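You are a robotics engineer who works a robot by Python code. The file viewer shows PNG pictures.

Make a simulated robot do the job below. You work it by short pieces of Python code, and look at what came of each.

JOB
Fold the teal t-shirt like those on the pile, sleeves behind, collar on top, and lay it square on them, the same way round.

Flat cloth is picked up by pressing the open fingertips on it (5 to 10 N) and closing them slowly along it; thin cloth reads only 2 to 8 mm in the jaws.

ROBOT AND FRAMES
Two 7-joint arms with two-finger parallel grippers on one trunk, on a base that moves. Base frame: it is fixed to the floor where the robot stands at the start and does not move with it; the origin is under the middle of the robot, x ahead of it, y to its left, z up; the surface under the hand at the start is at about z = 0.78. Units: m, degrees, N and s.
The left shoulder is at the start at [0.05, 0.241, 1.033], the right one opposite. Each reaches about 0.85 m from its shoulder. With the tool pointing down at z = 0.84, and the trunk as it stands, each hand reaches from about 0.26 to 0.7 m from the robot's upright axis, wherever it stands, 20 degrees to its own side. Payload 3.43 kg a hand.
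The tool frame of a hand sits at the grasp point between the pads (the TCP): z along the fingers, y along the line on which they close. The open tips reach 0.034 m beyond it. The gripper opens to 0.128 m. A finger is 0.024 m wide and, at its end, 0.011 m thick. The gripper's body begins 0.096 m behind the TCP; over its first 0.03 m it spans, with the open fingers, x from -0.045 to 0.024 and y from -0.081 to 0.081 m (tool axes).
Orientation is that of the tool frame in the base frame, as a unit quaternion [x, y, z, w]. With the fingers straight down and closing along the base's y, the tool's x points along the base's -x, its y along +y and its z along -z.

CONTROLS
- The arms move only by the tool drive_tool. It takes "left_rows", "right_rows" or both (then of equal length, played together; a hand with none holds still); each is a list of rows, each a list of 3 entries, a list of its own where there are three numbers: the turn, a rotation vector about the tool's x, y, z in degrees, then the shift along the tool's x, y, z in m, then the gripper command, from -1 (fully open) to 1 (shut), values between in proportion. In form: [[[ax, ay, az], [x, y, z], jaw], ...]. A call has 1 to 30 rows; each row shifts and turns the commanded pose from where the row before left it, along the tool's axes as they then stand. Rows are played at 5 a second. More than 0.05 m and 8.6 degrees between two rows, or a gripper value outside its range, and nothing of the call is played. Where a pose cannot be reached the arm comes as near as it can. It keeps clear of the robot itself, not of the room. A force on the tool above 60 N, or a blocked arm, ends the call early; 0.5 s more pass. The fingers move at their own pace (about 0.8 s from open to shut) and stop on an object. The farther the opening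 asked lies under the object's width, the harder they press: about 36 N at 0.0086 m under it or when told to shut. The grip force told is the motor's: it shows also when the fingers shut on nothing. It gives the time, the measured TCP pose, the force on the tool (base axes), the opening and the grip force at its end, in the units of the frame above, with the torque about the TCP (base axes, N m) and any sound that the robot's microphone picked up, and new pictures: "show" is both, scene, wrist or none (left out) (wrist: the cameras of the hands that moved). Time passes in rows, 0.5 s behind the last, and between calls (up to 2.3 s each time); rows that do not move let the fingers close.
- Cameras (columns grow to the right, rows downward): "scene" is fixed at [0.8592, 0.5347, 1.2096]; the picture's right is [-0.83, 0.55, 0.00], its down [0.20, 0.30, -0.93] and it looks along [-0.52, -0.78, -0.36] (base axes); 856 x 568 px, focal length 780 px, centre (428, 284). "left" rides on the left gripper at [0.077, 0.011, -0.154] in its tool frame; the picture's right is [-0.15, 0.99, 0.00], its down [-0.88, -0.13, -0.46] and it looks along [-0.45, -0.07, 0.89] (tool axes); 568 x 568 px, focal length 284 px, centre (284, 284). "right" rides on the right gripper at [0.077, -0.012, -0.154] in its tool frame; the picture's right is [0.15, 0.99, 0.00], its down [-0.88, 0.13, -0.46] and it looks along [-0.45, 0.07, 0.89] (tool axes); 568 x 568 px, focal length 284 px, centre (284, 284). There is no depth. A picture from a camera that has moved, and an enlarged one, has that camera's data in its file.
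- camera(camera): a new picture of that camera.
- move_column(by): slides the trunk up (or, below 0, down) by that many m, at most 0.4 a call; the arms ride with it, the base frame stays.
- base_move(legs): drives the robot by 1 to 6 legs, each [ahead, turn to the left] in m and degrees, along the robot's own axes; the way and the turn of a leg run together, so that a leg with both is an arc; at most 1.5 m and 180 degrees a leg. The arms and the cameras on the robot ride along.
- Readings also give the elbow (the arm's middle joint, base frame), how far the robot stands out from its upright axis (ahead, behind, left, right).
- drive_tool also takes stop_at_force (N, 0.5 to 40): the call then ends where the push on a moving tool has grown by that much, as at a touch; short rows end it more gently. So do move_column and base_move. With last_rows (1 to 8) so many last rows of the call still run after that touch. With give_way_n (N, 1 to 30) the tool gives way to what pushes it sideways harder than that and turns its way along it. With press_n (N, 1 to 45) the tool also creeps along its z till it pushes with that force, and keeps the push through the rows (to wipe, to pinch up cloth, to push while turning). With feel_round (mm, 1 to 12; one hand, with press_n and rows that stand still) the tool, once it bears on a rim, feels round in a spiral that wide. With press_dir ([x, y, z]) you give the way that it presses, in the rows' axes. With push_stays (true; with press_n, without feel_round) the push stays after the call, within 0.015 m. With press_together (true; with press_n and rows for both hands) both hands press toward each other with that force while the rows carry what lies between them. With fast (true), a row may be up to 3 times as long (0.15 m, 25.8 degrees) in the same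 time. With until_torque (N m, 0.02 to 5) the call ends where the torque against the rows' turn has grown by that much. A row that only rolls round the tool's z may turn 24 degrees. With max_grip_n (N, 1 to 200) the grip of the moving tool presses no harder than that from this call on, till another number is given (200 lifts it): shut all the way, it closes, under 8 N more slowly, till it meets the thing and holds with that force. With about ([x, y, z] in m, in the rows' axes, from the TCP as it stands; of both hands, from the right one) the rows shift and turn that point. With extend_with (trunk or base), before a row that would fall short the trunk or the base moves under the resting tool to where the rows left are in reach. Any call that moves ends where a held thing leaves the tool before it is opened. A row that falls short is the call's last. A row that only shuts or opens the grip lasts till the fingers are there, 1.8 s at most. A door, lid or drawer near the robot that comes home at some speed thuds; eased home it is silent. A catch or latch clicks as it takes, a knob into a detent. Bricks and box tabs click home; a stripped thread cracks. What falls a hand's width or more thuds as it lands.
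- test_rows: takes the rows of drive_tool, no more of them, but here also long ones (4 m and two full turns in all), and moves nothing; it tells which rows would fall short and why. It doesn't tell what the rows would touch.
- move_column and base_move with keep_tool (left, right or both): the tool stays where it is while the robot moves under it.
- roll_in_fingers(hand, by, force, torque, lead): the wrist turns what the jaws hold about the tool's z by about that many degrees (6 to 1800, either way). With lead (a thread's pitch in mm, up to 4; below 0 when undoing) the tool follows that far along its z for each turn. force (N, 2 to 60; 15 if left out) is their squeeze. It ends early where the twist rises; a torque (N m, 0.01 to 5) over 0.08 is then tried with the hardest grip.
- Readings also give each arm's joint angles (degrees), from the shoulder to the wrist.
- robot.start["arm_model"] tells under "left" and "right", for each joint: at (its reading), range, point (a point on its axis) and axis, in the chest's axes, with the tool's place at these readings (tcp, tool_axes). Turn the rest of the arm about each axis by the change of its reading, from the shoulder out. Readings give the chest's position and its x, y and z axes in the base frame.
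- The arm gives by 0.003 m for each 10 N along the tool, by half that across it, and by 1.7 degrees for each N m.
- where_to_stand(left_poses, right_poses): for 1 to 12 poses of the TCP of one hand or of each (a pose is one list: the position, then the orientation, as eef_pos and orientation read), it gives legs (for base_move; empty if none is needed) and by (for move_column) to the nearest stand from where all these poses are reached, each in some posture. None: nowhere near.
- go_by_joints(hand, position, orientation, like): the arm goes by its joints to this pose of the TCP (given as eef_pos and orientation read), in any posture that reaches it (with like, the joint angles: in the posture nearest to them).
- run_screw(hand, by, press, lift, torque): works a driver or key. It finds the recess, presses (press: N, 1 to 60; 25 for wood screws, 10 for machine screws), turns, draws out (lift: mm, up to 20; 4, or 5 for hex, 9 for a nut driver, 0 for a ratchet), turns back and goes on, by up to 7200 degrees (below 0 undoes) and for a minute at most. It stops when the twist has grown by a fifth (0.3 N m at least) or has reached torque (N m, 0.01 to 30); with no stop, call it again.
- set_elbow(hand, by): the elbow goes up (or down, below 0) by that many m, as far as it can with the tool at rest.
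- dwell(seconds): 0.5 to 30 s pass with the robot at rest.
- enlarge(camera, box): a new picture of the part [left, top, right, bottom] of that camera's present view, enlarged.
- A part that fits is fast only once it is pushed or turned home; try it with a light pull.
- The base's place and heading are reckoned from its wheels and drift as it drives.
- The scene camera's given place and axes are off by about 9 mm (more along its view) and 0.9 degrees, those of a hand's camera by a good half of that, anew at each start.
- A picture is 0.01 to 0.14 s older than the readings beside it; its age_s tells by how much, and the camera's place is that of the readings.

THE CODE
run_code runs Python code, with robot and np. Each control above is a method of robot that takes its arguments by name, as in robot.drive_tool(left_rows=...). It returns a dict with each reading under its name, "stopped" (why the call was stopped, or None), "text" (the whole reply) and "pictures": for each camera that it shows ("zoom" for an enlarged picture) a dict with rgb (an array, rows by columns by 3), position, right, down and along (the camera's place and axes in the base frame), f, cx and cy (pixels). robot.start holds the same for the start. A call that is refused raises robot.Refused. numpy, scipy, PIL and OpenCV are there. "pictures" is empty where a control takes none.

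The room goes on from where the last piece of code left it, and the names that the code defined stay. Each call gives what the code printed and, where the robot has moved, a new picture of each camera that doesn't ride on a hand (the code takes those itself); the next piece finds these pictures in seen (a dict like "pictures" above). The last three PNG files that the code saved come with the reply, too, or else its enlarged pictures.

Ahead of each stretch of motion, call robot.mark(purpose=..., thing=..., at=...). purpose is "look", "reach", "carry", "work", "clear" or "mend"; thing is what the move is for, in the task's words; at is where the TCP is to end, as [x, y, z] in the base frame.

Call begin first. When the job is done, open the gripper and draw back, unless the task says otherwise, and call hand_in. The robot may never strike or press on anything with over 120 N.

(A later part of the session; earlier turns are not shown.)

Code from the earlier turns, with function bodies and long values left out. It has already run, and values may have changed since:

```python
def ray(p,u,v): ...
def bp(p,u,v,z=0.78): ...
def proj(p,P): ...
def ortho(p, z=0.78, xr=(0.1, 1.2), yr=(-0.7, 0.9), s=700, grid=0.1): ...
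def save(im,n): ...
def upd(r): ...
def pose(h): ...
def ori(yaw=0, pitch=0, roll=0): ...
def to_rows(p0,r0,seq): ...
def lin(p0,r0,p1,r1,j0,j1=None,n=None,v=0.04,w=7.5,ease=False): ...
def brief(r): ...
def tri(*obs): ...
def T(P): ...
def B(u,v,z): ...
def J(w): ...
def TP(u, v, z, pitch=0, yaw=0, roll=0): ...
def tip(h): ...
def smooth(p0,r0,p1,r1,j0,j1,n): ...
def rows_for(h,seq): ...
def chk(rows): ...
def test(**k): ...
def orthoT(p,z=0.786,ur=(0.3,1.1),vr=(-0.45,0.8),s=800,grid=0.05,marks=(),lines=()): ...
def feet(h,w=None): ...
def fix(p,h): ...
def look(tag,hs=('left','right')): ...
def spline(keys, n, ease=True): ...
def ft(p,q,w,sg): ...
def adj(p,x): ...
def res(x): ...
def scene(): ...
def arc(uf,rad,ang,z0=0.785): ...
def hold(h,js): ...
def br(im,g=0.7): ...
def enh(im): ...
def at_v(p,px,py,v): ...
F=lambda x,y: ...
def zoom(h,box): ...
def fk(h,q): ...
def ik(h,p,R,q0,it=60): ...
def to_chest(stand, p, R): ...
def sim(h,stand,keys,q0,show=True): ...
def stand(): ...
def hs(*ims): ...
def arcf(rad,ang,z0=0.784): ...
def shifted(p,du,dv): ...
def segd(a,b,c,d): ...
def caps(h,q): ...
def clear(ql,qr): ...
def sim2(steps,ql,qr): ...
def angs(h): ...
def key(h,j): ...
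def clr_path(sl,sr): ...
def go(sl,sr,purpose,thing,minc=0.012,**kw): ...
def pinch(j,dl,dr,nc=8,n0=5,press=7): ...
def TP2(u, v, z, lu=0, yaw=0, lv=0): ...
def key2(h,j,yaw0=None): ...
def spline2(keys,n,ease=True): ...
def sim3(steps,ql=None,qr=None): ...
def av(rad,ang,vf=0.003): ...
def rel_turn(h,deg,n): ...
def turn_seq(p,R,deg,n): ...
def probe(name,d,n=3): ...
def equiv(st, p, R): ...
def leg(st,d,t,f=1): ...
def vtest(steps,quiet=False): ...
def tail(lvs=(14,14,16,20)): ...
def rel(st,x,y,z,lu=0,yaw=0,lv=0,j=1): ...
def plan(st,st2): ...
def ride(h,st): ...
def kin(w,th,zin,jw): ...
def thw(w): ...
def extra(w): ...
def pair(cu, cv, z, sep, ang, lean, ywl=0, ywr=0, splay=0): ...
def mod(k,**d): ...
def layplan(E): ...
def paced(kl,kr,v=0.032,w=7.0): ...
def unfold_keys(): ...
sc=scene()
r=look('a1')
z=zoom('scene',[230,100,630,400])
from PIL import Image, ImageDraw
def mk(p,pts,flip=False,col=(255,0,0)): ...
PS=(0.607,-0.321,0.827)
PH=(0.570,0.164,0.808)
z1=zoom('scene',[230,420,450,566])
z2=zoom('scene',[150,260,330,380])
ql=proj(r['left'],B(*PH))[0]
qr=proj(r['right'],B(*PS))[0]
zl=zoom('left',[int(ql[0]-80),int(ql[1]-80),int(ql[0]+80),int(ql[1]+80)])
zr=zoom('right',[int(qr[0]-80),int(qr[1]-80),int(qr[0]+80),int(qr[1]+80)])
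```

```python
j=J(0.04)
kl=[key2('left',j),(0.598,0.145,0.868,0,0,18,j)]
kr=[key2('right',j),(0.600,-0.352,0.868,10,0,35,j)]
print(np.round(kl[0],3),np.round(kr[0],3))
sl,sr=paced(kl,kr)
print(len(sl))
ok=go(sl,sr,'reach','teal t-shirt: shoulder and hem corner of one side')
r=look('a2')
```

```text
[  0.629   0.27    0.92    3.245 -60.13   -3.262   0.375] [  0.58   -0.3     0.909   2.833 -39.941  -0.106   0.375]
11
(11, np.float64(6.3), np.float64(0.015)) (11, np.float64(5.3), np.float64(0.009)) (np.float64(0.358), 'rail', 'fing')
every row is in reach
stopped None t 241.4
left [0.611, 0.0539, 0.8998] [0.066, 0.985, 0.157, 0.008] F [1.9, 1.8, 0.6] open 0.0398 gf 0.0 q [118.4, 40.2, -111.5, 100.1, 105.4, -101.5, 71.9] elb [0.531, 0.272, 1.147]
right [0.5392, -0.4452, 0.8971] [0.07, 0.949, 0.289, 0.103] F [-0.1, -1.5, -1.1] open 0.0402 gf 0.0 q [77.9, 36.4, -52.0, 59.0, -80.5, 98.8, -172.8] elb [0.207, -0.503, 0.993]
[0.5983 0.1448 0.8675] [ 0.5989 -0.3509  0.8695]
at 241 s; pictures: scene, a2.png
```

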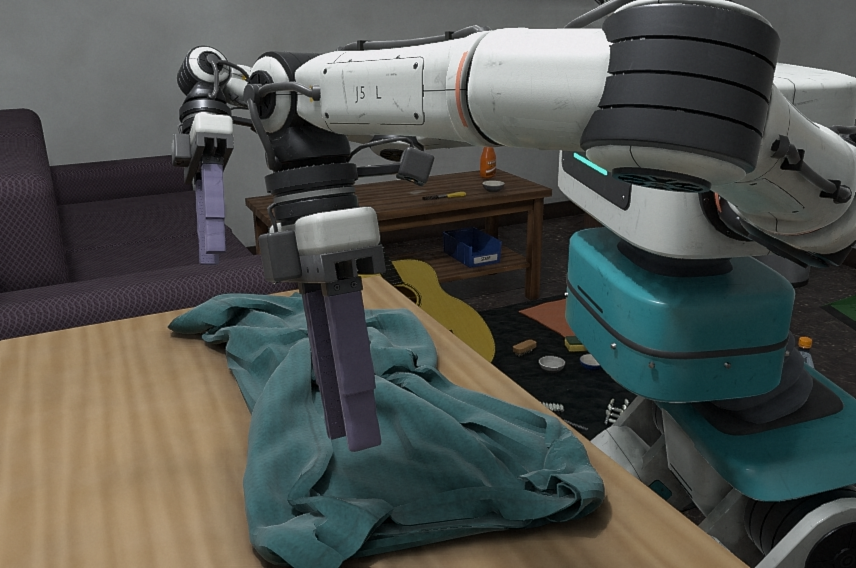

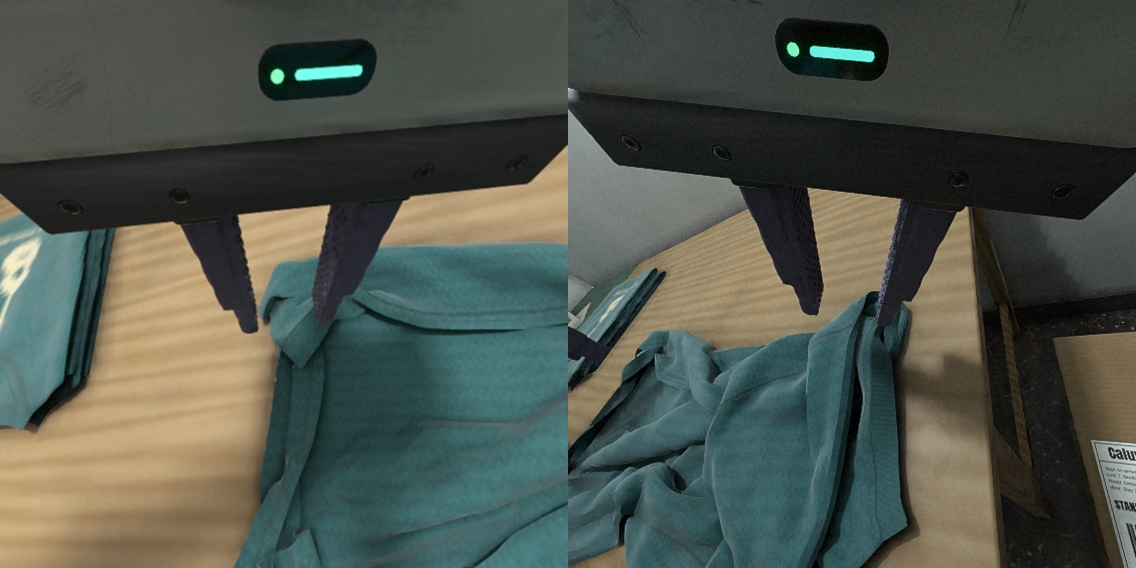

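```python
zr0=zr; zl0=zl
ql=proj(r['left'],B(0.6,0.16,0.808))[0]; qr=proj(r['right'],B(*PS))[0]; print(ql,qr)
zl=zoom('left',[int(ql[0]-70),int(ql[1]-70),int(ql[0]+70),int(ql[1]+70)])
zr=zoom('right',[int(qr[0]-80),int(qr[1]-80),int(qr[0]+80),int(qr[1]+80)])
save(np.hstack([mk(zl,[PH],True),mk(zr,[PS],True)]),'s2.png')
z1=zoom('scene',[230,420,450,566])
save(mk(z1,[PH]),'s1.png')
```

```text
[278.86776427 233.53138308] [286.18569779 239.50586941]
at 241 s; pictures: s2.png, s1.png
```

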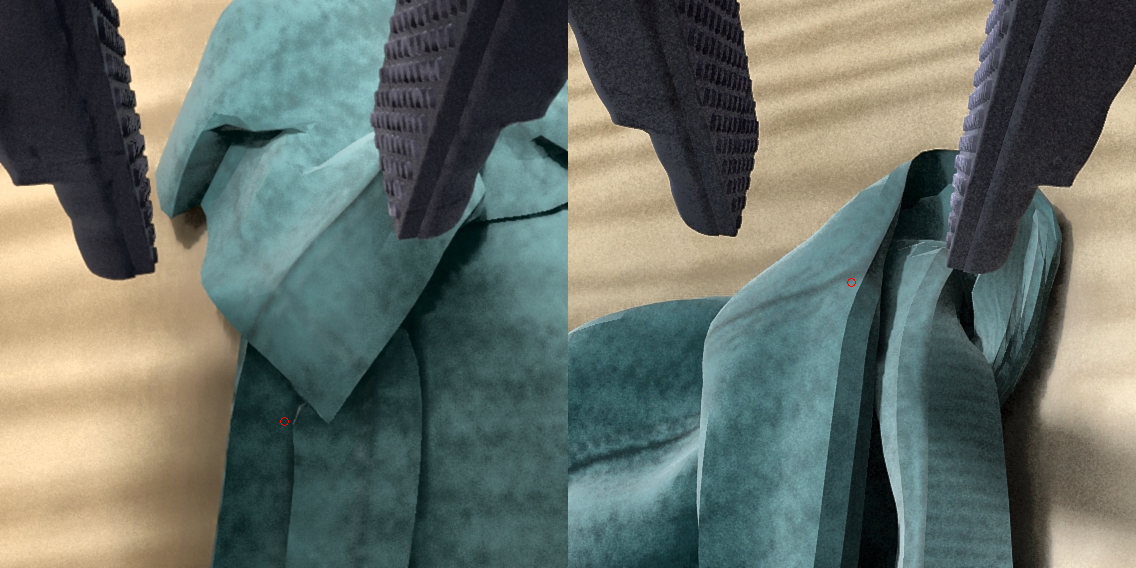

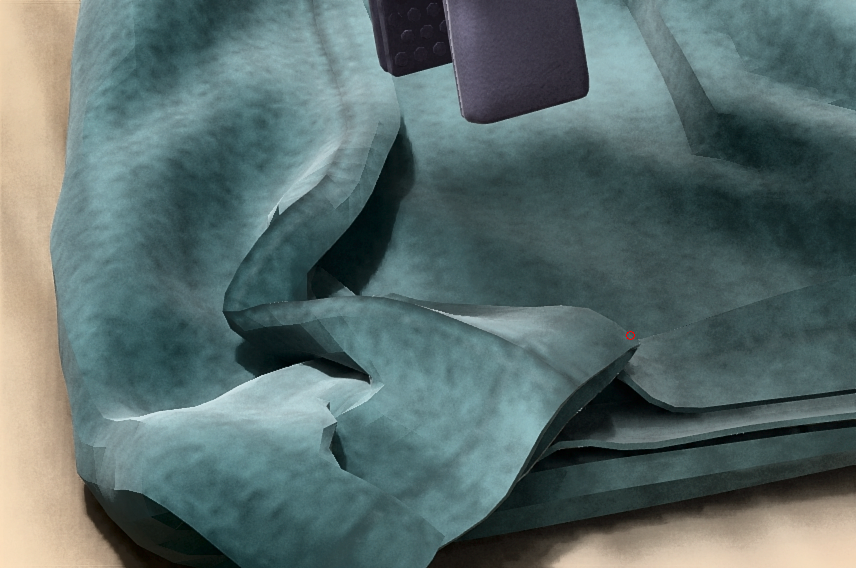

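```python
def tr(*o):
    x=tri(*o); print(x)
tr((zl,*F(330,421)),(z1,638,345))
tr((zl,*F(330,421)),(z1,590,309))
tr((zl,*F(330,421)),(zl0,*F(280,283)))
tr((zl,*F(205,280)),(z1,440,545))
tr((zl,*F(245,338)),(z1,545,445))
tr((zl,*F(245,338)),(z1,520,480))
tr((zl,*F(485,195)),(z1,335,298))
print('shoulder')
tr((zr,*F(862-568,280)),(zr0,*F(853-568,280)))
tr((zr,*F(712-568,325)),(zr0,*F(735-568,380)))
tr((zr,*F(915-568,157)),(zr0,*F(765-568,176)))
for zz in (0.79,0.80,0.81,0.82):
    print(zz,[np.round(T(bp(zl,*F(x,y),zz))[:2],3) for x,y in [(330,421),(405,325),(480,215),(245,338),(205,280),(420,400)]])
```

```text
(array([0.5832, 0.0804, 0.8001]), [array([ 2.3, -9.8]), array([-10.1,  -0.1])])
(array([0.5861, 0.0761, 0.8075]), [array([-3.3, 14.8]), array([14.7,  0.7])])
(array([0.5852, 0.0803, 0.7962]), [array([ 0.1, -3. ]), array([1.6, 1.1])])
(array([0.6342, 0.1001, 0.7855]), [array([-4. , 16.3]), array([20.8,  2.6])])
(array([0.6106, 0.0936, 0.7953]), [array([-0.5,  1.6]), array([1.8, 0.4])])
(array([0.6145, 0.0942, 0.7886]), [array([-2.6, 10.6]), array([12.5,  1.2])])
(array([0.6233, 0.0288, 0.7964]), [array([-2.2, 10.1]), array([10.5,  2.8])])
shoulder
(array([ 0.5603, -0.3999,  0.8241]), [array([ 0.2, -1.7]), array([0.3, 1.5])])
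(array([ 0.5568, -0.3551,  0.8273]), [array([ 0.3, -2. ]), array([0.4, 2. ])])
(array([ 0.6108, -0.4049,  0.8092]), [array([-0.4,  4.5]), array([-1. , -3.8])])
0.79 [array([0.571, 0.158]), array([0.588, 0.137]), array([0.61 , 0.115]), array([0.594, 0.175]), array([0.61 , 0.183]), array([0.572, 0.137])]
0.8 [array([0.569, 0.156]), array([0.586, 0.136]), array([0.606, 0.114]), array([0.591, 0.172]), array([0.607, 0.18 ]), array([0.57 , 0.136])]
0.81 [array([0.568, 0.154]), array([0.584, 0.134]), array([0.603, 0.113]), array([0.589, 0.169]), array([0.604, 0.177]), array([0.568, 0.134])]
0.82 [array([0.566, 0.151]), array([0.581, 0.133]), array([0.6  , 0.113]), array([0.586, 0.166]), array([0.6  , 0.173]), array([0.566, 0.133])]
at 241 s; pictures: none, as the robot has not moved
```

```python
def tr(*o):
    x=tri(*o); print(np.round(T(x[0]),4),x[1])
tr((zr,*F(912-568,243)),(zr0,*F(832-568,243)))
tr((zr,*F(890-568,245)),(zr0,*F(822-568,242)))
qr=proj(r['right'],B(0.59,-0.33,0.815))[0]
zr2=zoom('right',[int(qr[0]-50),int(qr[1]-50),int(qr[0]+50),int(qr[1]+50)])
a=mk(zr2,[PS],True)
print(np.round(T(zr2['position']),3),np.round(T(zr0['position']),3))
save(np.hstack([br(a,0.7),br(mk(zr0,[PS],True),0.7)]),'s2.png')
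z2=zoom('scene',[150,260,330,380]); save(br(mk(z2,[PS]),0.7),'s1.png')
```

```text
[ 0.6268 -0.3263  0.8112] [array([-0.1,  1. ]), array([-0.4, -0.8])]
[ 0.6254 -0.3224  0.8157] [array([-0.6,  5.4]), array([-1.4, -4.4])]
[ 0.492 -0.462  1.003] [ 0.503 -0.259  1.092]
at 241 s; pictures: s2.png, s1.png
```

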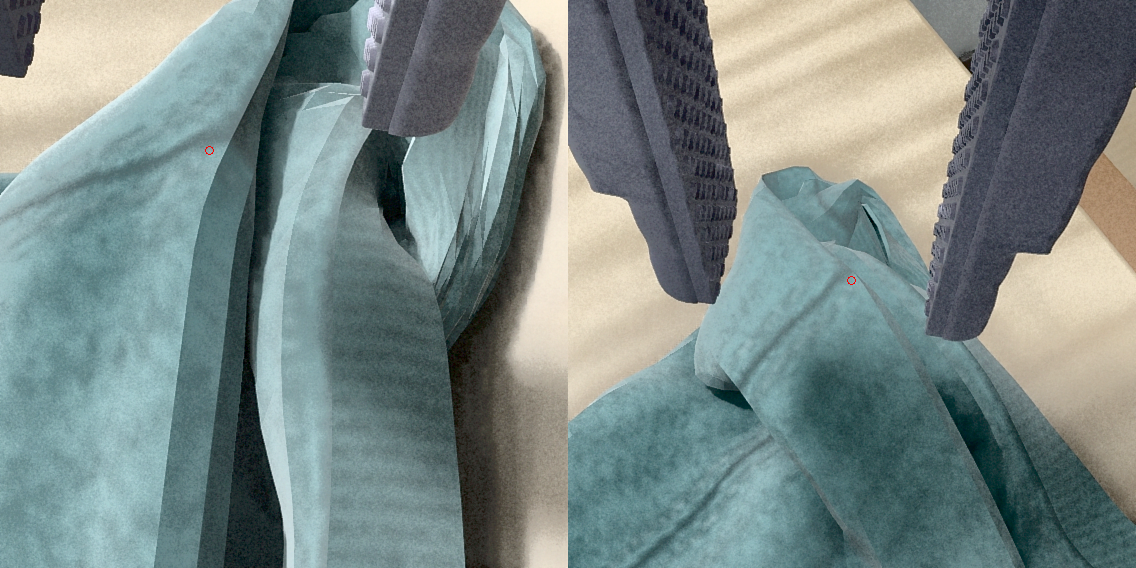

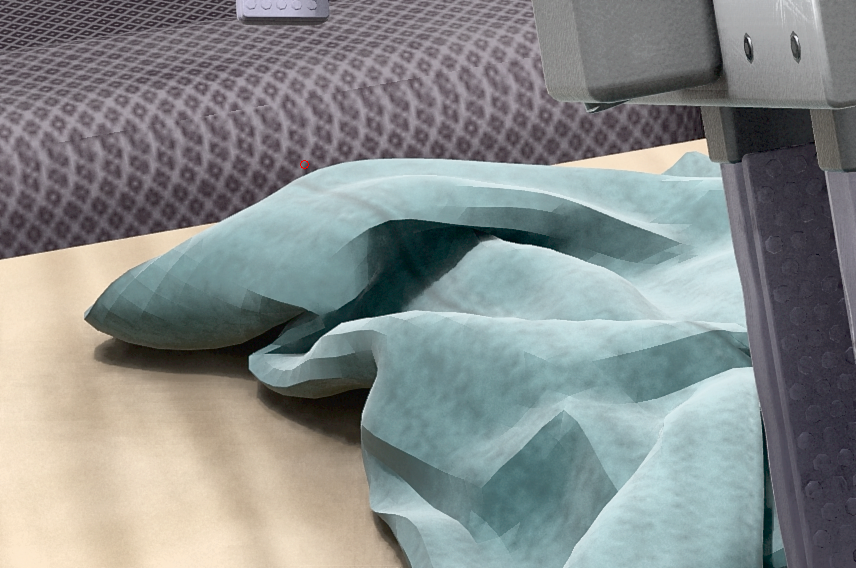

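```python
def ray(p,x,y):
    d=np.array(p['along'])+np.array(p['right'])*(x-p['cx'])/p['f']+np.array(p['down'])*(y-p['cy'])/p['f']
    return np.array(p['position']),d/np.linalg.norm(d)
def curve(pa,ptsa,pb,ptsb):
    out=[]
    for a in ptsa:
        o,d=ray(pa,*a)
        for b0,b1 in zip(ptsb[:-1],ptsb[1:]):
            ob,d0=ray(pb,*b0); _,d1=ray(pb,*b1); n=np.cross(d0,d1)
            t=n@(ob-o)/(n@d); P=o+t*d; q=proj(pb,P)[0]
            s=(q-np.array(b0))@(np.array(b1)-np.array(b0))/np.sum((np.array(b1)-np.array(b0))**2)
            if -0.05<=s<=1.05: out.append(np.round(T(P),4)); break
    return out
A=[F(x-568,y) for x,y in [(820,237),(860,283),(900,350),(935,412),(965,480),(1000,555)]]
for nm,Bp in [('top',[(290,20),(230,130),(203,205),(180,380),(155,565)]),('mid',[(290,20),(250,175),(222,380),(197,565)])]:
    print(nm,curve(zr0,A,zr2,[F(*b) for b in Bp]))
A=[F(x-568,y) for x,y in [(880,262),(925,300),(965,350),(1010,420),(1050,480)]]
print('ridge',curve(zr0,A,zr2,[F(*b) for b in [(345,92),(305,170),(283,260),(280,400),(292,565)]]))
```

```text
top [array([ 0.6275, -0.3226,  0.8186]), array([ 0.6051, -0.3229,  0.8262]), array([ 0.5824, -0.3218,  0.8248]), array([ 0.5633, -0.3209,  0.8214])]
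mid [array([ 0.6286, -0.3232,  0.816 ]), array([ 0.6076, -0.3245,  0.8197]), array([ 0.5847, -0.3237,  0.817 ]), array([ 0.565 , -0.3226,  0.8139])]
ridge [array([ 0.6114, -0.334 ,  0.8167]), array([ 0.5916, -0.3365,  0.8239]), array([ 0.5734, -0.3379,  0.8225]), array([ 0.5518, -0.3388,  0.815 ])]
at 241 s; pictures: none, as the robot has not moved
```

```python
A=[F(*a) for a in [(345,403),(375,365),(405,325),(430,280),(450,247)]]
print(curve(zl,A,z1,[(330,297),(385,295),(470,306),(565,306),(600,315),(638,345)]))
def scoop(E,cang,t,w,z0,depth,z1,extra=(0,0)):
    # E edge point (u,v); cang: direction into the cloth (deg from +u); returns keys pre, down, closed
    c=np.array([np.cos(np.radians(cang)),np.sin(np.radians(cang))]); ct,st=np.cos(np.radians(t)),np.sin(np.radians(t))
    lu,lv=t*c[0]+extra[0],t*c[1]+extra[1]
    return c,ct,st,lu,lv
def skey(E,cang,t,yaw,s,z,w,extra=(0,0)):
    c,ct,st,lu,lv=scoop(E,cang,t,w,0,0,0,extra)
    p=np.array(E)+c*(s+w/2*ct)
    return (p[0],p[1],z+w/2*st,lu,yaw,lv,J(w))
EL=(0.596,0.125); ER=(0.590,-0.3235)
KL=[key2('left',J(0.04)),skey(EL,41,25,-49,-0.017,0.826,0.036),skey(EL,41,25,-49,-0.003,0.7945,0.036)]
KR=[key2('right',J(0.04)),skey(ER,90,30,0,-0.014,0.838,0.036,(8,0)),skey(ER,90,30,0,0.004,0.807,0.036,(8,0))]
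print(np.round(KL,3),np.round(KR,3))
sl,sr=paced(KL,KR,v=0.02); print(len(sl))
print(test(left_rows=rows_for('left',sl),right_rows=rows_for('right',sr)))
```

```text
[array([0.5715, 0.1508, 0.805 ]), array([0.5781, 0.1431, 0.8043]), array([0.5857, 0.1353, 0.8017]), array([0.5945, 0.128 , 0.8002]), array([0.6009, 0.1221, 0.7997])]
[[  0.598   0.145   0.867  -0.268  -0.067  18.094   0.375]
 [  0.595   0.125   0.834  18.868 -49.     16.401   0.438]
 [  0.606   0.134   0.802  18.868 -49.     16.401   0.438]] [[ 0.599 -0.351  0.87   9.992 -0.837 34.315  0.375]
 [ 0.59  -0.322  0.847  8.     0.    30.     0.438]
 [ 0.59  -0.304  0.816  8.     0.    30.     0.438]]
11
every row is in reach
True
at 241 s; pictures: scene
```

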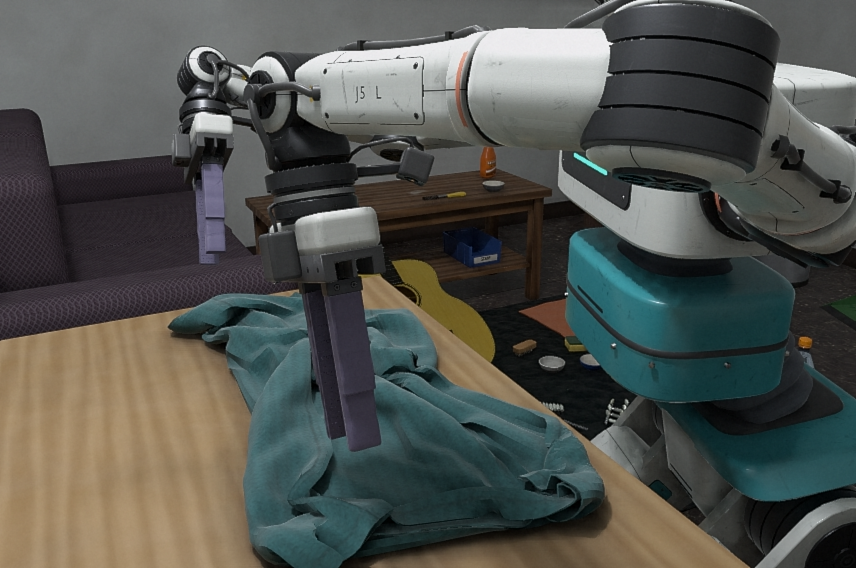

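```python
EL=(0.595,0.127)
KL=[key2('left',J(0.04)),skey(EL,41,25,-49,-0.019,0.826,0.036),skey(EL,41,25,-49,-0.005,0.7925,0.036)]
KR=[key2('right',J(0.04)),skey(ER,90,30,0,-0.015,0.838,0.036,(8,0)),skey(ER,90,30,0,0.002,0.807,0.036,(8,0))]
sl,sr=paced(KL,KR,v=0.012,w=6.5); print(len(sl))
ok=go(sl,sr,'reach','teal t-shirt: shoulder and hem corner of one side')
zl=zoom('left',[200,180,370,350]); zr=zoom('right',[200,180,370,350])
save(np.hstack([br(mk(zl,[],True),0.8),br(mk(zr,[],True),0.8)]),'s2.png')
z1=zoom('scene',[230,420,450,566]); z2=zoom('scene',[150,260,330,380])
save(np.vstack([mk(z1,[]),mk(z2,[])]),'s1.png')
```

```text
12
(12, np.float64(6.5), np.float64(0.012)) (12, np.float64(0.6), np.float64(0.012)) (np.float64(0.317), 'fore', 'rail')
every row is in reach
stopped None t 244.4
left [0.6048, 0.0452, 0.8309] [0.461, 0.86, 0.192, 0.103] F [0.2, -0.5, 1.1] open 0.037 gf 0.0 q [114.1, 42.1, -115.8, 119.7, 82.5, -90.6, 43.1] elb [0.536, 0.279, 1.125]
right [0.5376, -0.3972, 0.8446] [0.067, 0.962, 0.252, 0.084] F [-0.9, -2.4, 1.6] open 0.0342 gf 0.2 q [72.3, 36.5, -55.2, 71.2, -84.2, 92.8, -165.2] elb [0.2019, -0.501, 0.966]
[0.6044 0.1343 0.8001] [ 0.5899 -0.3058  0.8154]
at 245 s; pictures: scene, s2.png, s1.png
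```

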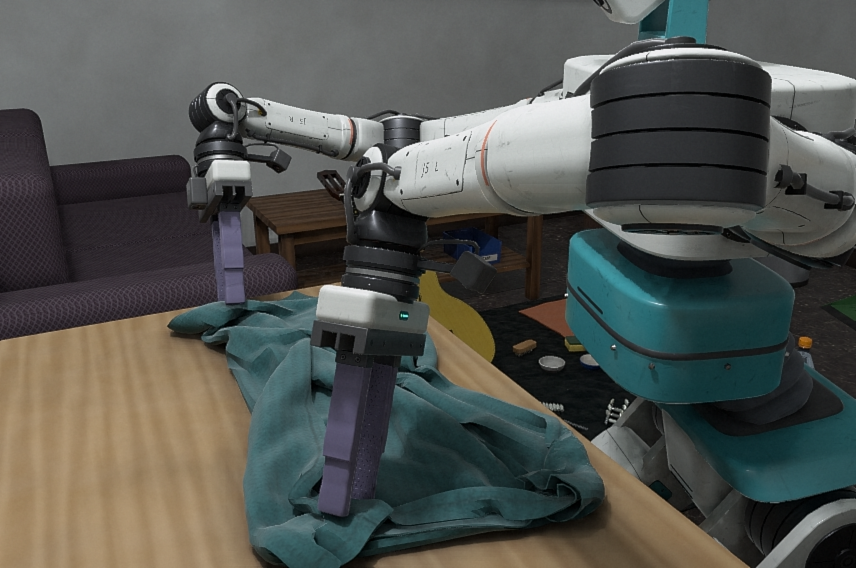

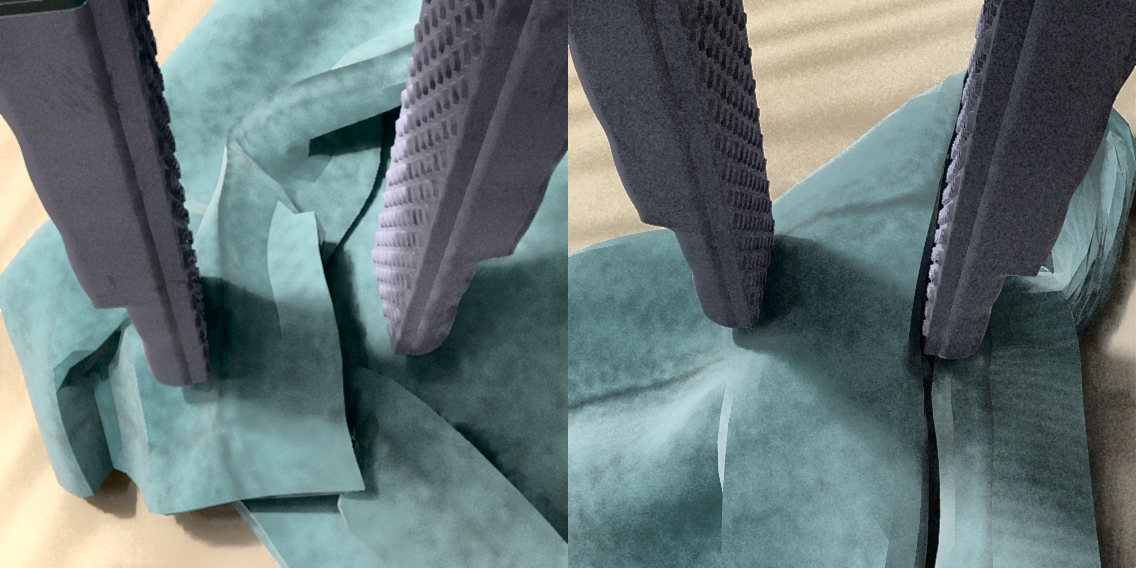

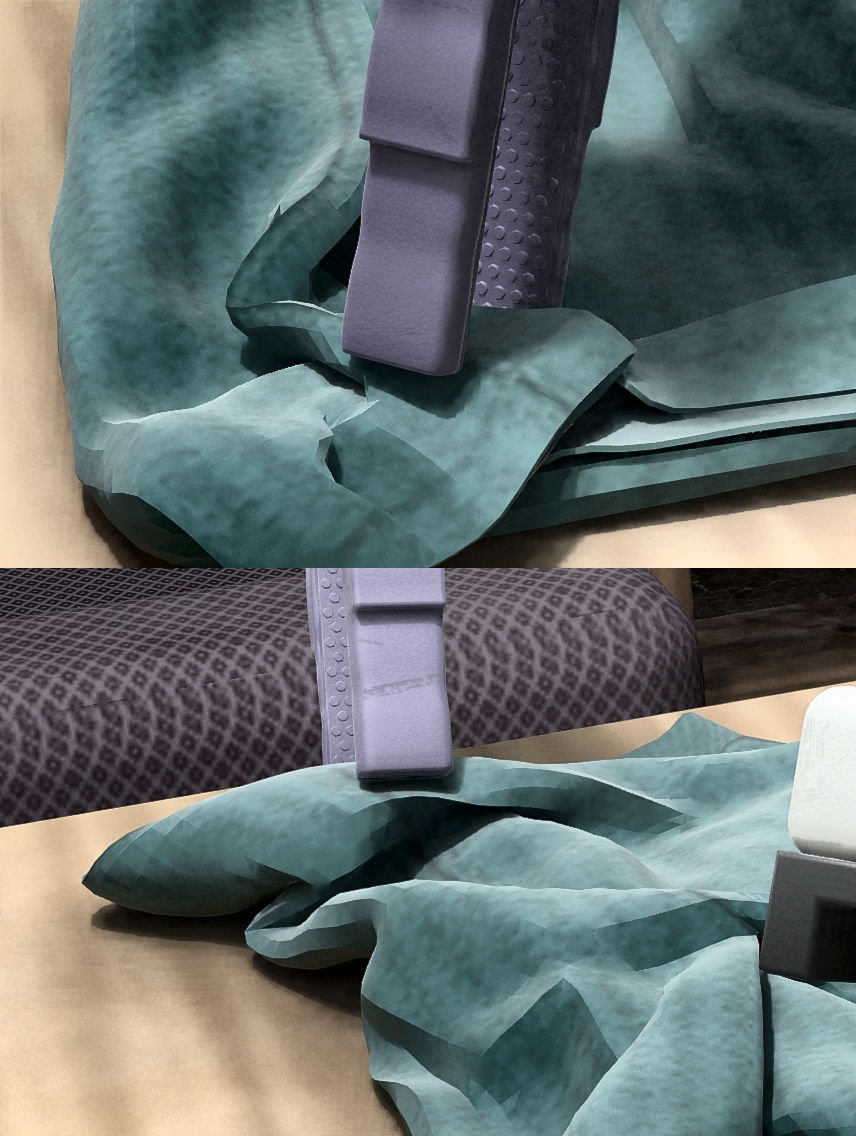

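```python
KL=[key2('left',J(0.036)),skey(EL,41,25,-49,0.011,0.7925,0.027),skey(EL,41,25,-49,0.021,0.798,0.014),skey(EL,41,25,-49,0.025,0.801,0.0)]
KR=[key2('right',J(0.036)),skey(ER,90,32,0,0.008,0.803,0.036,(8,0)),skey(ER,90,34,0,0.015,0.802,0.036,(8,0)),skey(ER,90,35,0,0.020,0.802,0.036,(8,0))]
sl=spline2(KL,9); sr=spline2(KR,9)
sl+= [sl[-1]]*2; sr+=[sr[-1]]*2
ok=go(sl,sr,'reach','teal t-shirt: shoulder and hem corner of one side')
zl=zoom('left',[200,180,370,350]); zr=zoom('right',[200,180,370,350])
save(np.hstack([br(mk(zl,[],True),0.8),br(mk(zr,[],True),0.8)]),'s2.png')
z1=zoom('scene',[230,420,450,566]); z2=zoom('scene',[150,260,330,380])
save(np.vstack([mk(z1,[]),mk(z2,[])]),'s1.png')
```

```text
(11, np.float64(0.1), np.float64(0.004)) (11, np.float64(0.9), np.float64(0.003)) (np.float64(0.313), 'rail', 'fing')
every row is in reach
stopped None t 246.8
left [0.6159, 0.0532, 0.8322] [0.464, 0.859, 0.192, 0.103] F [0.6, -0.5, 2.2] open 0.0038 gf 12.9 q [114.2, 44.0, -116.0, 118.8, 81.7, -90.3, 40.1] elb [0.534, 0.289, 1.123]
right [0.5402, -0.3831, 0.8403] [0.061, 0.95, 0.293, 0.089] F [-0.2, -3.2, -0.6] open 0.0362 gf 0.1 q [70.0, 36.0, -53.7, 70.6, -81.3, 91.3, -166.5] elb [0.201, -0.498, 0.956]
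[0.6144 0.1437 0.8014] [ 0.5906 -0.289   0.8127]
at 247 s; pictures: scene, s2.png, s1.png
```

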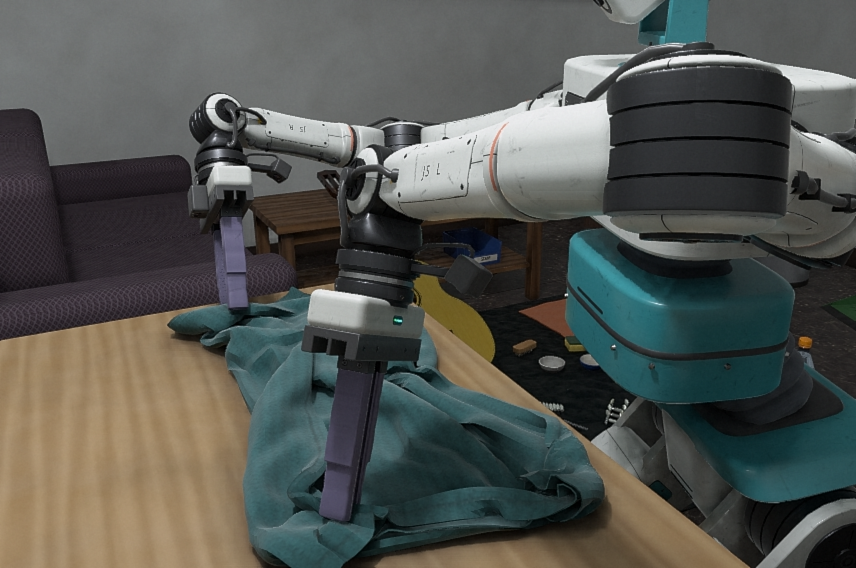

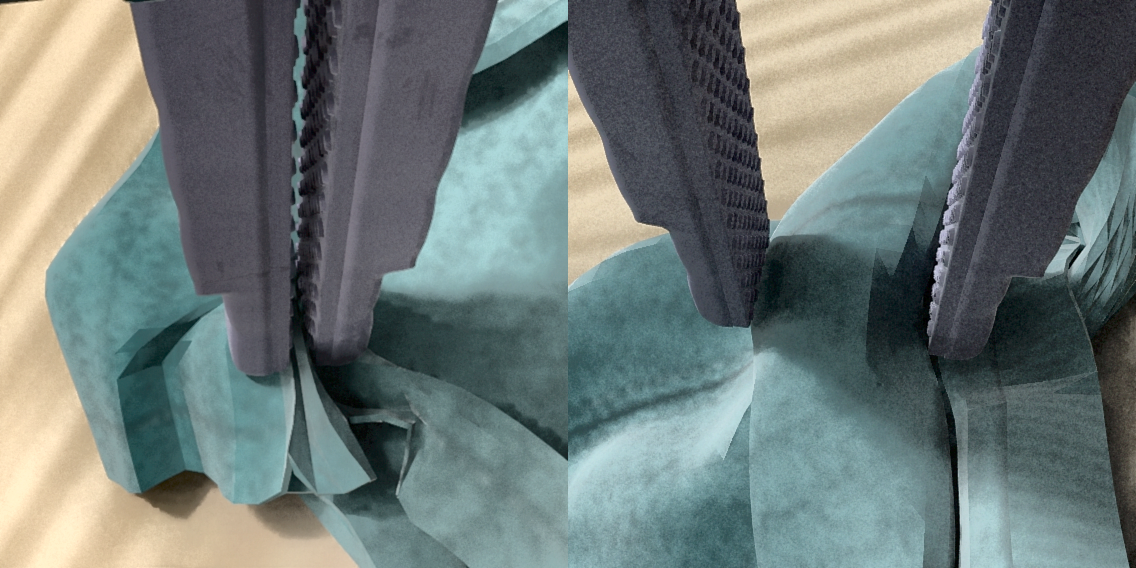

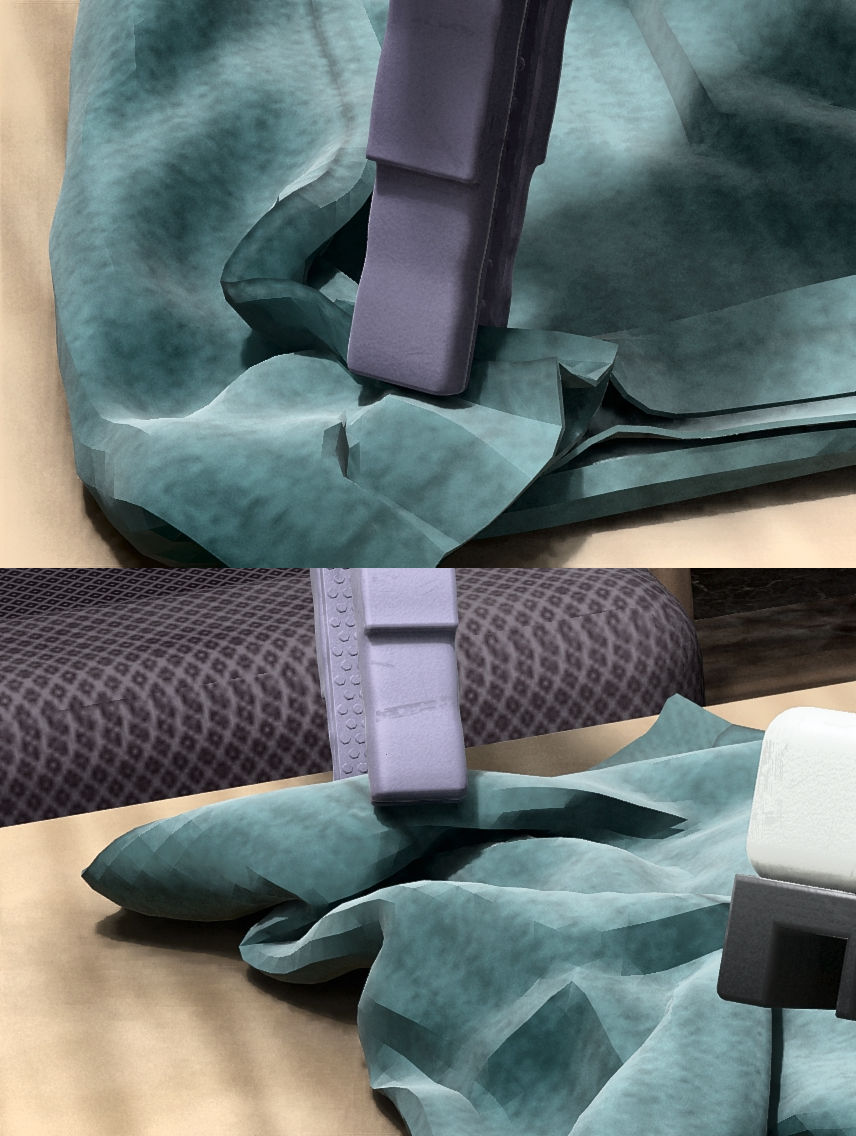

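```python
KR=[key2('right',J(0.036)),skey(ER,90,18,0,0.019,0.801,0.040,(6,0)),skey(ER,90,4,0,0.018,0.798,0.040,(4,0))]
sr=spline2(KR,6)
KR2=[KR[-1],skey(ER,90,4,0,0.019,0.798,0.020,(4,0)),skey(ER,90,6,0,0.020,0.799,0.0,(4,0))]
sr+=spline2(KR2,8); sr+=[sr[-1]]*2
sl=hold('left',[1]*len(sr))
ok=go(sl,sr,'reach','teal t-shirt: shoulder')
zl=zoom('left',[200,180,370,350]); zr=zoom('right',[200,180,370,350])
save(np.hstack([br(mk(zl,[],True),0.8),br(mk(zr,[],True),0.8)]),'s2.png')
z2=zoom('scene',[150,260,330,380])
save(mk(z2,[]),'s1.png')
```

```text
(16, np.float64(0.0), np.float64(0.0)) (16, np.float64(6.5), np.float64(0.005)) (np.float64(0.238), 'rail', 'rail')
every row is in reach
stopped None t 250.1
left [0.6159, 0.0532, 0.8322] [0.464, 0.859, 0.192, 0.103] F [-0.1, 0.7, 2.1] open 0.0038 gf 13.2 q [114.2, 44.0, -116.0, 118.8, 81.7, -90.3, 40.1] elb [0.534, 0.289, 1.123]
right [0.5419, -0.3822, 0.8328] [0.068, 0.996, 0.054, 0.036] F [0.6, -0.6, 2.4] open 0.0047 gf 35.7 q [80.1, 29.3, -67.2, 76.0, -98.9, 98.8, -153.0] elb [0.241, -0.479, 0.994]
[0.6144 0.1437 0.8014] [ 0.5899 -0.3034  0.7991]
at 250 s; pictures: scene, s2.png, s1.png
```

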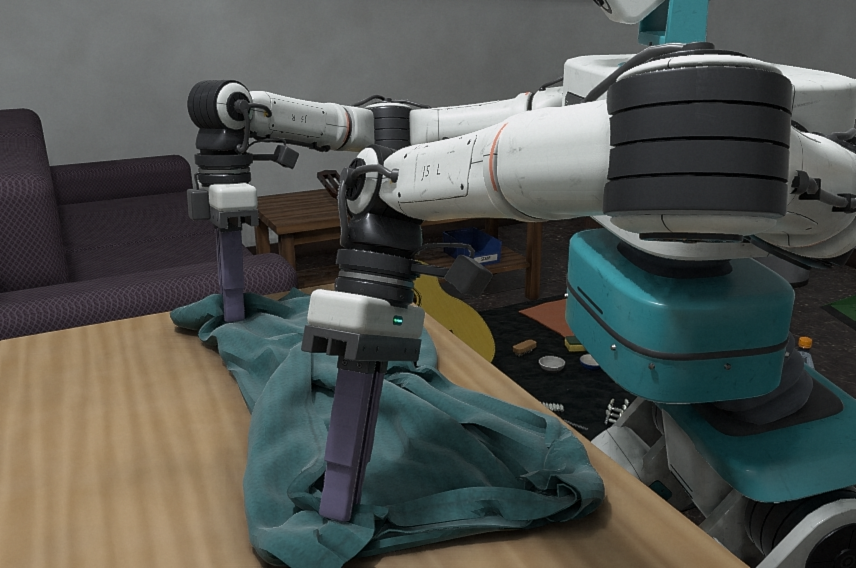

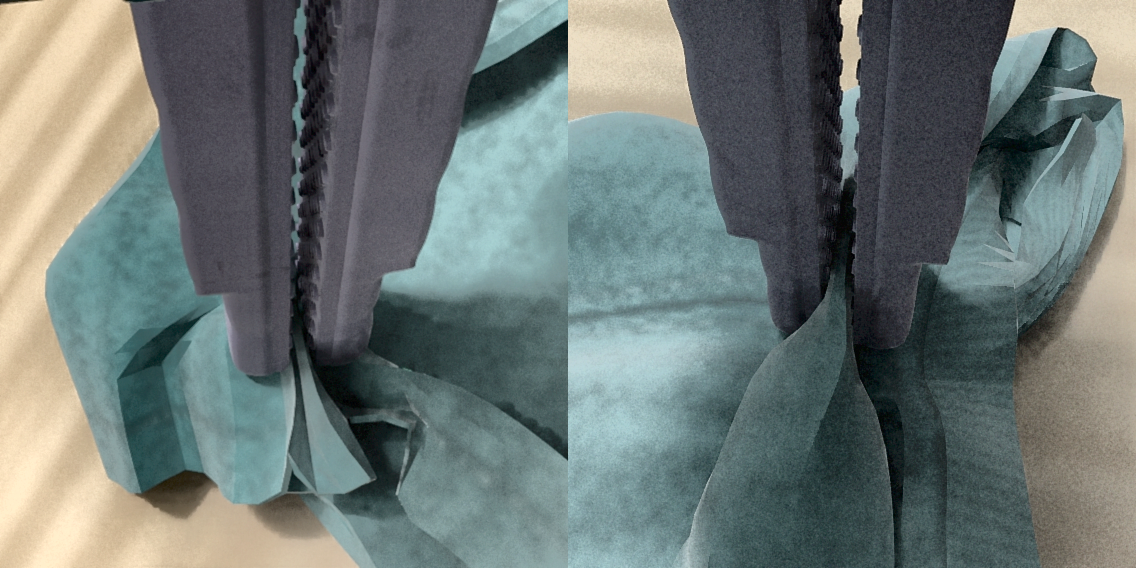

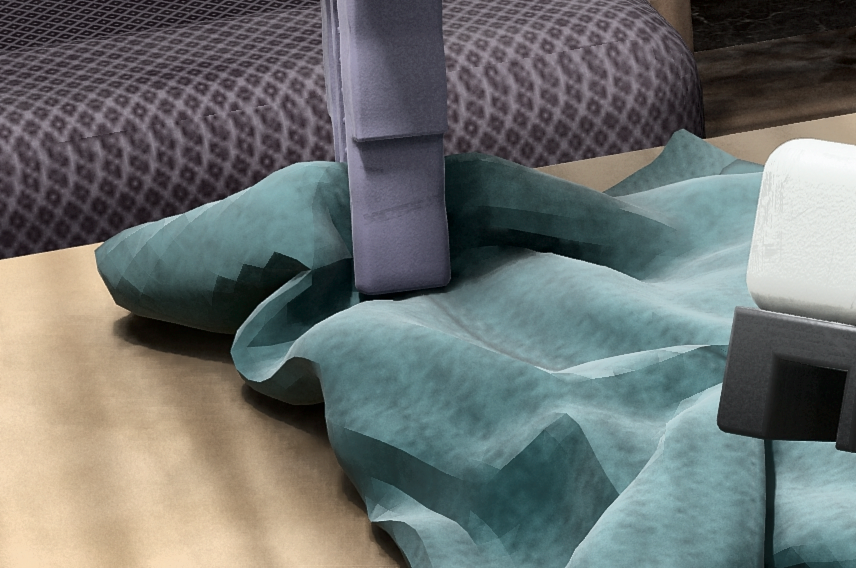

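```python
KL=[key2('left',1),(0.612,0.150,0.85,20,-62,10,1),(0.595,0.185,0.93,22,-85,0,1)]
KR=[key2('right',1),(0.590,-0.305,0.85,8,0,10,1),(0.590,-0.310,0.93,12,0,15,1)]
sl,sr=paced(KL,KR,v=0.016)
ok=go(sl,sr,'mend','teal t-shirt',max_grip_n=200)
r=look('a3')
```

```text
(10, np.float64(4.3), np.float64(0.016)) (10, np.float64(1.8), np.float64(0.016)) (np.float64(0.267), 'rail', 'rail')
every row is in reach
stopped None t 252.5
left [0.6014, 0.1073, 0.9611] [0.708, 0.68, 0.116, 0.148] F [0.4, -0.7, 1.3] open 0.0038 gf 13.3 q [130.9, 68.4, -104.4, 126.2, 95.1, -94.4, -11.7] elb [0.463, 0.409, 1.117]
right [0.5355, -0.3919, 0.9623] [0.064, 0.984, 0.121, 0.112] F [-0.1, -2.0, -2.3] open 0.0047 gf 35.5 q [88.6, 33.8, -58.1, 77.1, -90.0, 103.0, -153.5] elb [0.223, -0.496, 1.039]
[0.5945 0.1858 0.9295] [ 0.5896 -0.309   0.9301]
at 253 s; pictures: scene, a3.png
```

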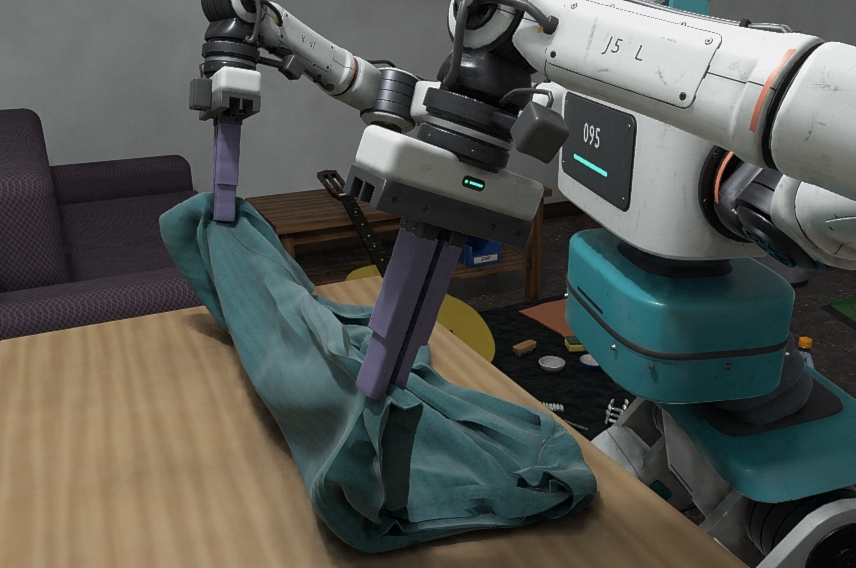

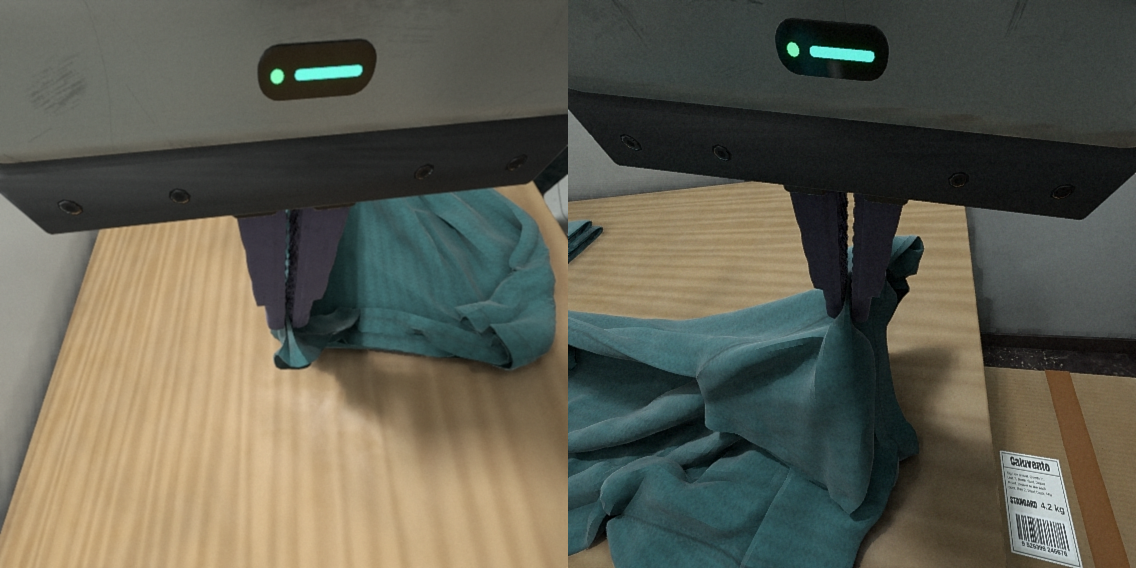

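```python
st=stand()[:3]
kL=rel(st,0.43,0.27,1.20,35,-90,-8,1); kR=rel(st,0.43,-0.27,1.20,25,-15,15,1)
print(np.round(kL,3),np.round(kR,3))
KL=[key2('left',1),(0.592,0.185,1.05,26,-95,-8,1),kL]
KR=[key2('right',1),(0.53,-0.335,1.05,18,-12,12,1),kR]
sl,sr=paced(KL,KR,v=0.022)
print([round(float(np.linalg.norm(a[0]-b[0])),3) for a,b in zip(sl,sr)] if False else len(sl))
ok=go(sl,sr,'mend','teal t-shirt')
r=look('a4')
```

```text
[   0.593    0.144    1.2     31.069 -107.2    -17.992    1.   ] [  0.434  -0.371   1.2    28.318 -32.2     6.936   1.   ]
16
(16, np.float64(2.0), np.float64(0.019)) (16, np.float64(2.7), np.float64(0.021)) (np.float64(0.372), 'upper', 'upper')
every row is in reach
stopped None t 256.9
left [0.59, 0.0758, 1.228] [0.802, 0.51, 0.103, 0.291] F [-0.1, -2.3, 1.6] open 0.0038 gf 13.1 q [148.3, 53.6, -87.9, 92.7, 111.2, -104.5, -43.9] elb [0.446, 0.369, 1.205]
right [0.3635, -0.4281, 1.2285] [0.328, 0.91, 0.113, 0.225] F [2.4, 1.3, -1.3] open 0.0046 gf 36.4 q [142.4, 50.8, -84.1, 80.4, -63.1, 109.9, -122.4] elb [0.067, -0.5, 1.203]
[0.592  0.143  1.2005] [ 0.433  -0.3721  1.1988]
at 258 s; pictures: scene, a4.png
```

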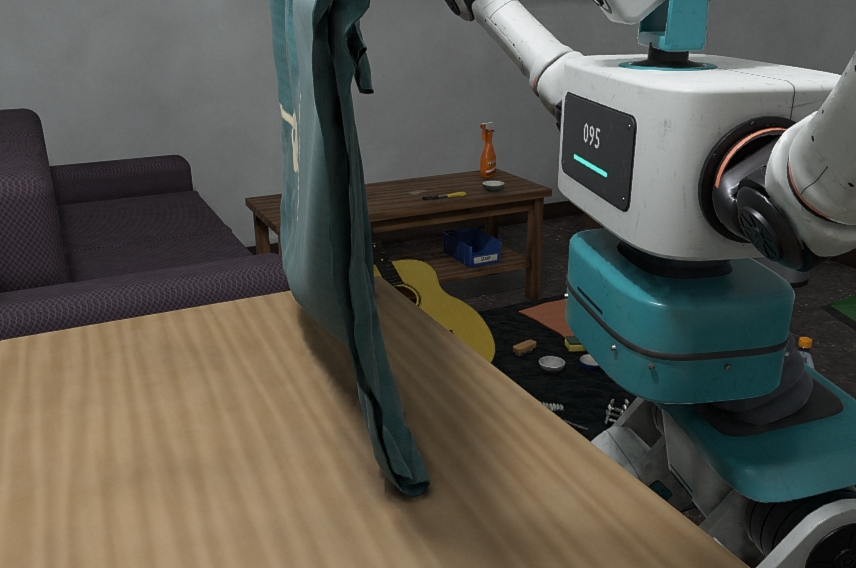

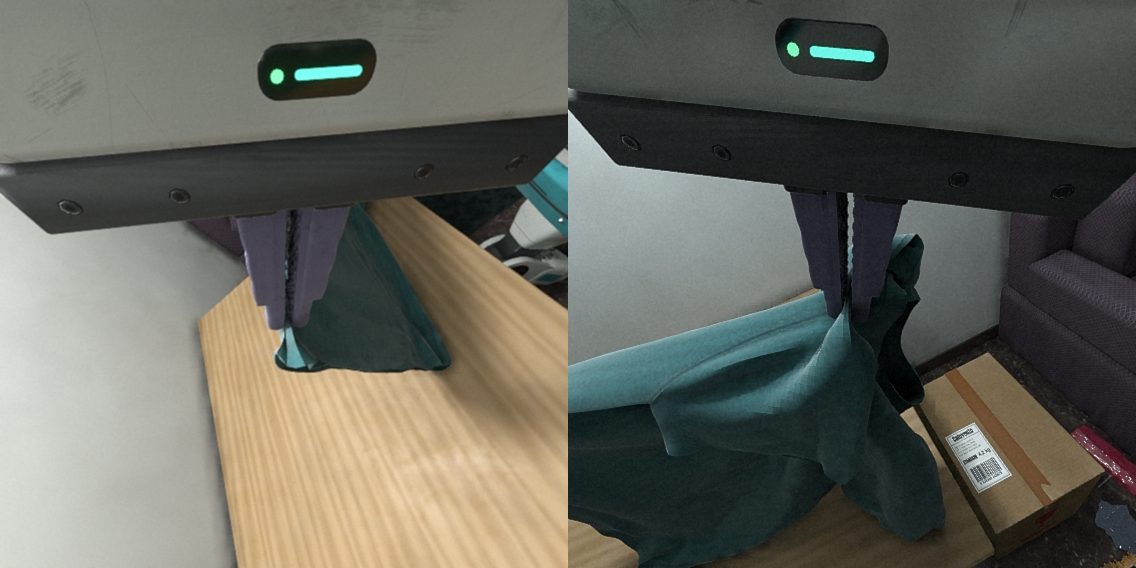

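```python
sc=scene()
for px,py,z in [(805,345,0.15),(805,345,0.0),(830,305,0.0),(800,275,0.0),(855,330,0.0),(615,420,0.0),(850,400,0.0),(850,560,0.0)]:
    print(px,py,z,np.round(T(bp(sc,px,py,z)),2))
st=stand()[:3]
print(leg(st,-0.20,17))
z1=zoom('scene',[200,0,500,200]); z2=zoom('scene',[200,200,650,500])
save(np.vstack([br(z1['rgb'],0.7),br(z2['rgb'],0.7)]),'s1.png')
```

```text
Traceback (most recent call last):
  File "code108", line 3, in <module>
    print(px,py,z,np.round(T(bp(sc,px,py,z)),2))
                             ~~^^^^^^^^^^^^
  File "code2", line 7, in bp
    d=ray(p,u,v);o=np.array(p['position']);return o+d*(z-o[2])/d[2]
                                                    ~^^~~~~~~~
TypeError: can't multiply sequence by non-int of type 'numpy.float64'
at 258 s; pictures: none, as the robot has not moved
```

```python
def ray(p,x,y):
    d=np.array(p['along'])+np.array(p['right'])*(x-p['cx'])/p['f']+np.array(p['down'])*(y-p['cy'])/p['f']
    return d/np.linalg.norm(d)
def ray2(p,x,y): return np.array(p['position']),ray(p,x,y)
def curve(pa,ptsa,pb,ptsb):
    out=[]
    for a in ptsa:
        o,d=ray2(pa,*a)
        for b0,b1 in zip(ptsb[:-1],ptsb[1:]):
            ob,d0=ray2(pb,*b0); _,d1=ray2(pb,*b1); n=np.cross(d0,d1)
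            t=n@(ob-o)/(n@d); P=o+t*d; q=proj(pb,P)[0]
            s=(q-np.array(b0))@(np.array(b1)-np.array(b0))/np.sum((np.array(b1)-np.array(b0))**2)
            if -0.05<=s<=1.05: out.append(np.round(T(P),4)); break
    return out
import types
mine={'A','a','r','sc','j','curve','tr','mk','scoop','skey','z','z1','z2','zl','zr','ql','qr','KL','KR','kl','kr','sl','sr','st','f','n','ok','EL','ER','PS','PH','zz','nm','Bp','kL','kR'}
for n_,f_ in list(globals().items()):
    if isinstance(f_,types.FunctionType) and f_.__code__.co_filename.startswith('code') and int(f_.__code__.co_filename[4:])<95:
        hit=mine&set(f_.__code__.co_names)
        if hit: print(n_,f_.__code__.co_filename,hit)
for px,py,zz in [(805,345,0.15),(805,345,0.0),(830,305,0.0),(800,275,0.0),(855,330,0.0),(615,420,0.0),(850,400,0.0),(850,560,0.0)]:
    print(px,py,zz,np.round(T(bp(sc,px,py,zz)),2))
st=stand()[:3]
print(leg(st,-0.20,17))
z1=zoom('scene',[200,0,500,200]); z2=zoom('scene',[200,200,650,500])
save(np.vstack([br(z1['rgb'],0.7),br(z2['rgb'],0.7)]),'s1.png')
```

```text
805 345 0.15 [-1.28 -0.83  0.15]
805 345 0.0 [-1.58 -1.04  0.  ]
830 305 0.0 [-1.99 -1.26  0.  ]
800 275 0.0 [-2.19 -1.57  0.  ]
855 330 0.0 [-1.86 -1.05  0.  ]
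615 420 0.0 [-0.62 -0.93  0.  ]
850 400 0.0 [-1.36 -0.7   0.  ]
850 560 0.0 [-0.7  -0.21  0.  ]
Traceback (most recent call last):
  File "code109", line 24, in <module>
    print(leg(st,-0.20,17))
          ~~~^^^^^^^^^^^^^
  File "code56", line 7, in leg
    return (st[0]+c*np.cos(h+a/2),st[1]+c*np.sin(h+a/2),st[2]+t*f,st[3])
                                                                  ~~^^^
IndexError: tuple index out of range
at 258 s; pictures: none, as the robot has not moved
```

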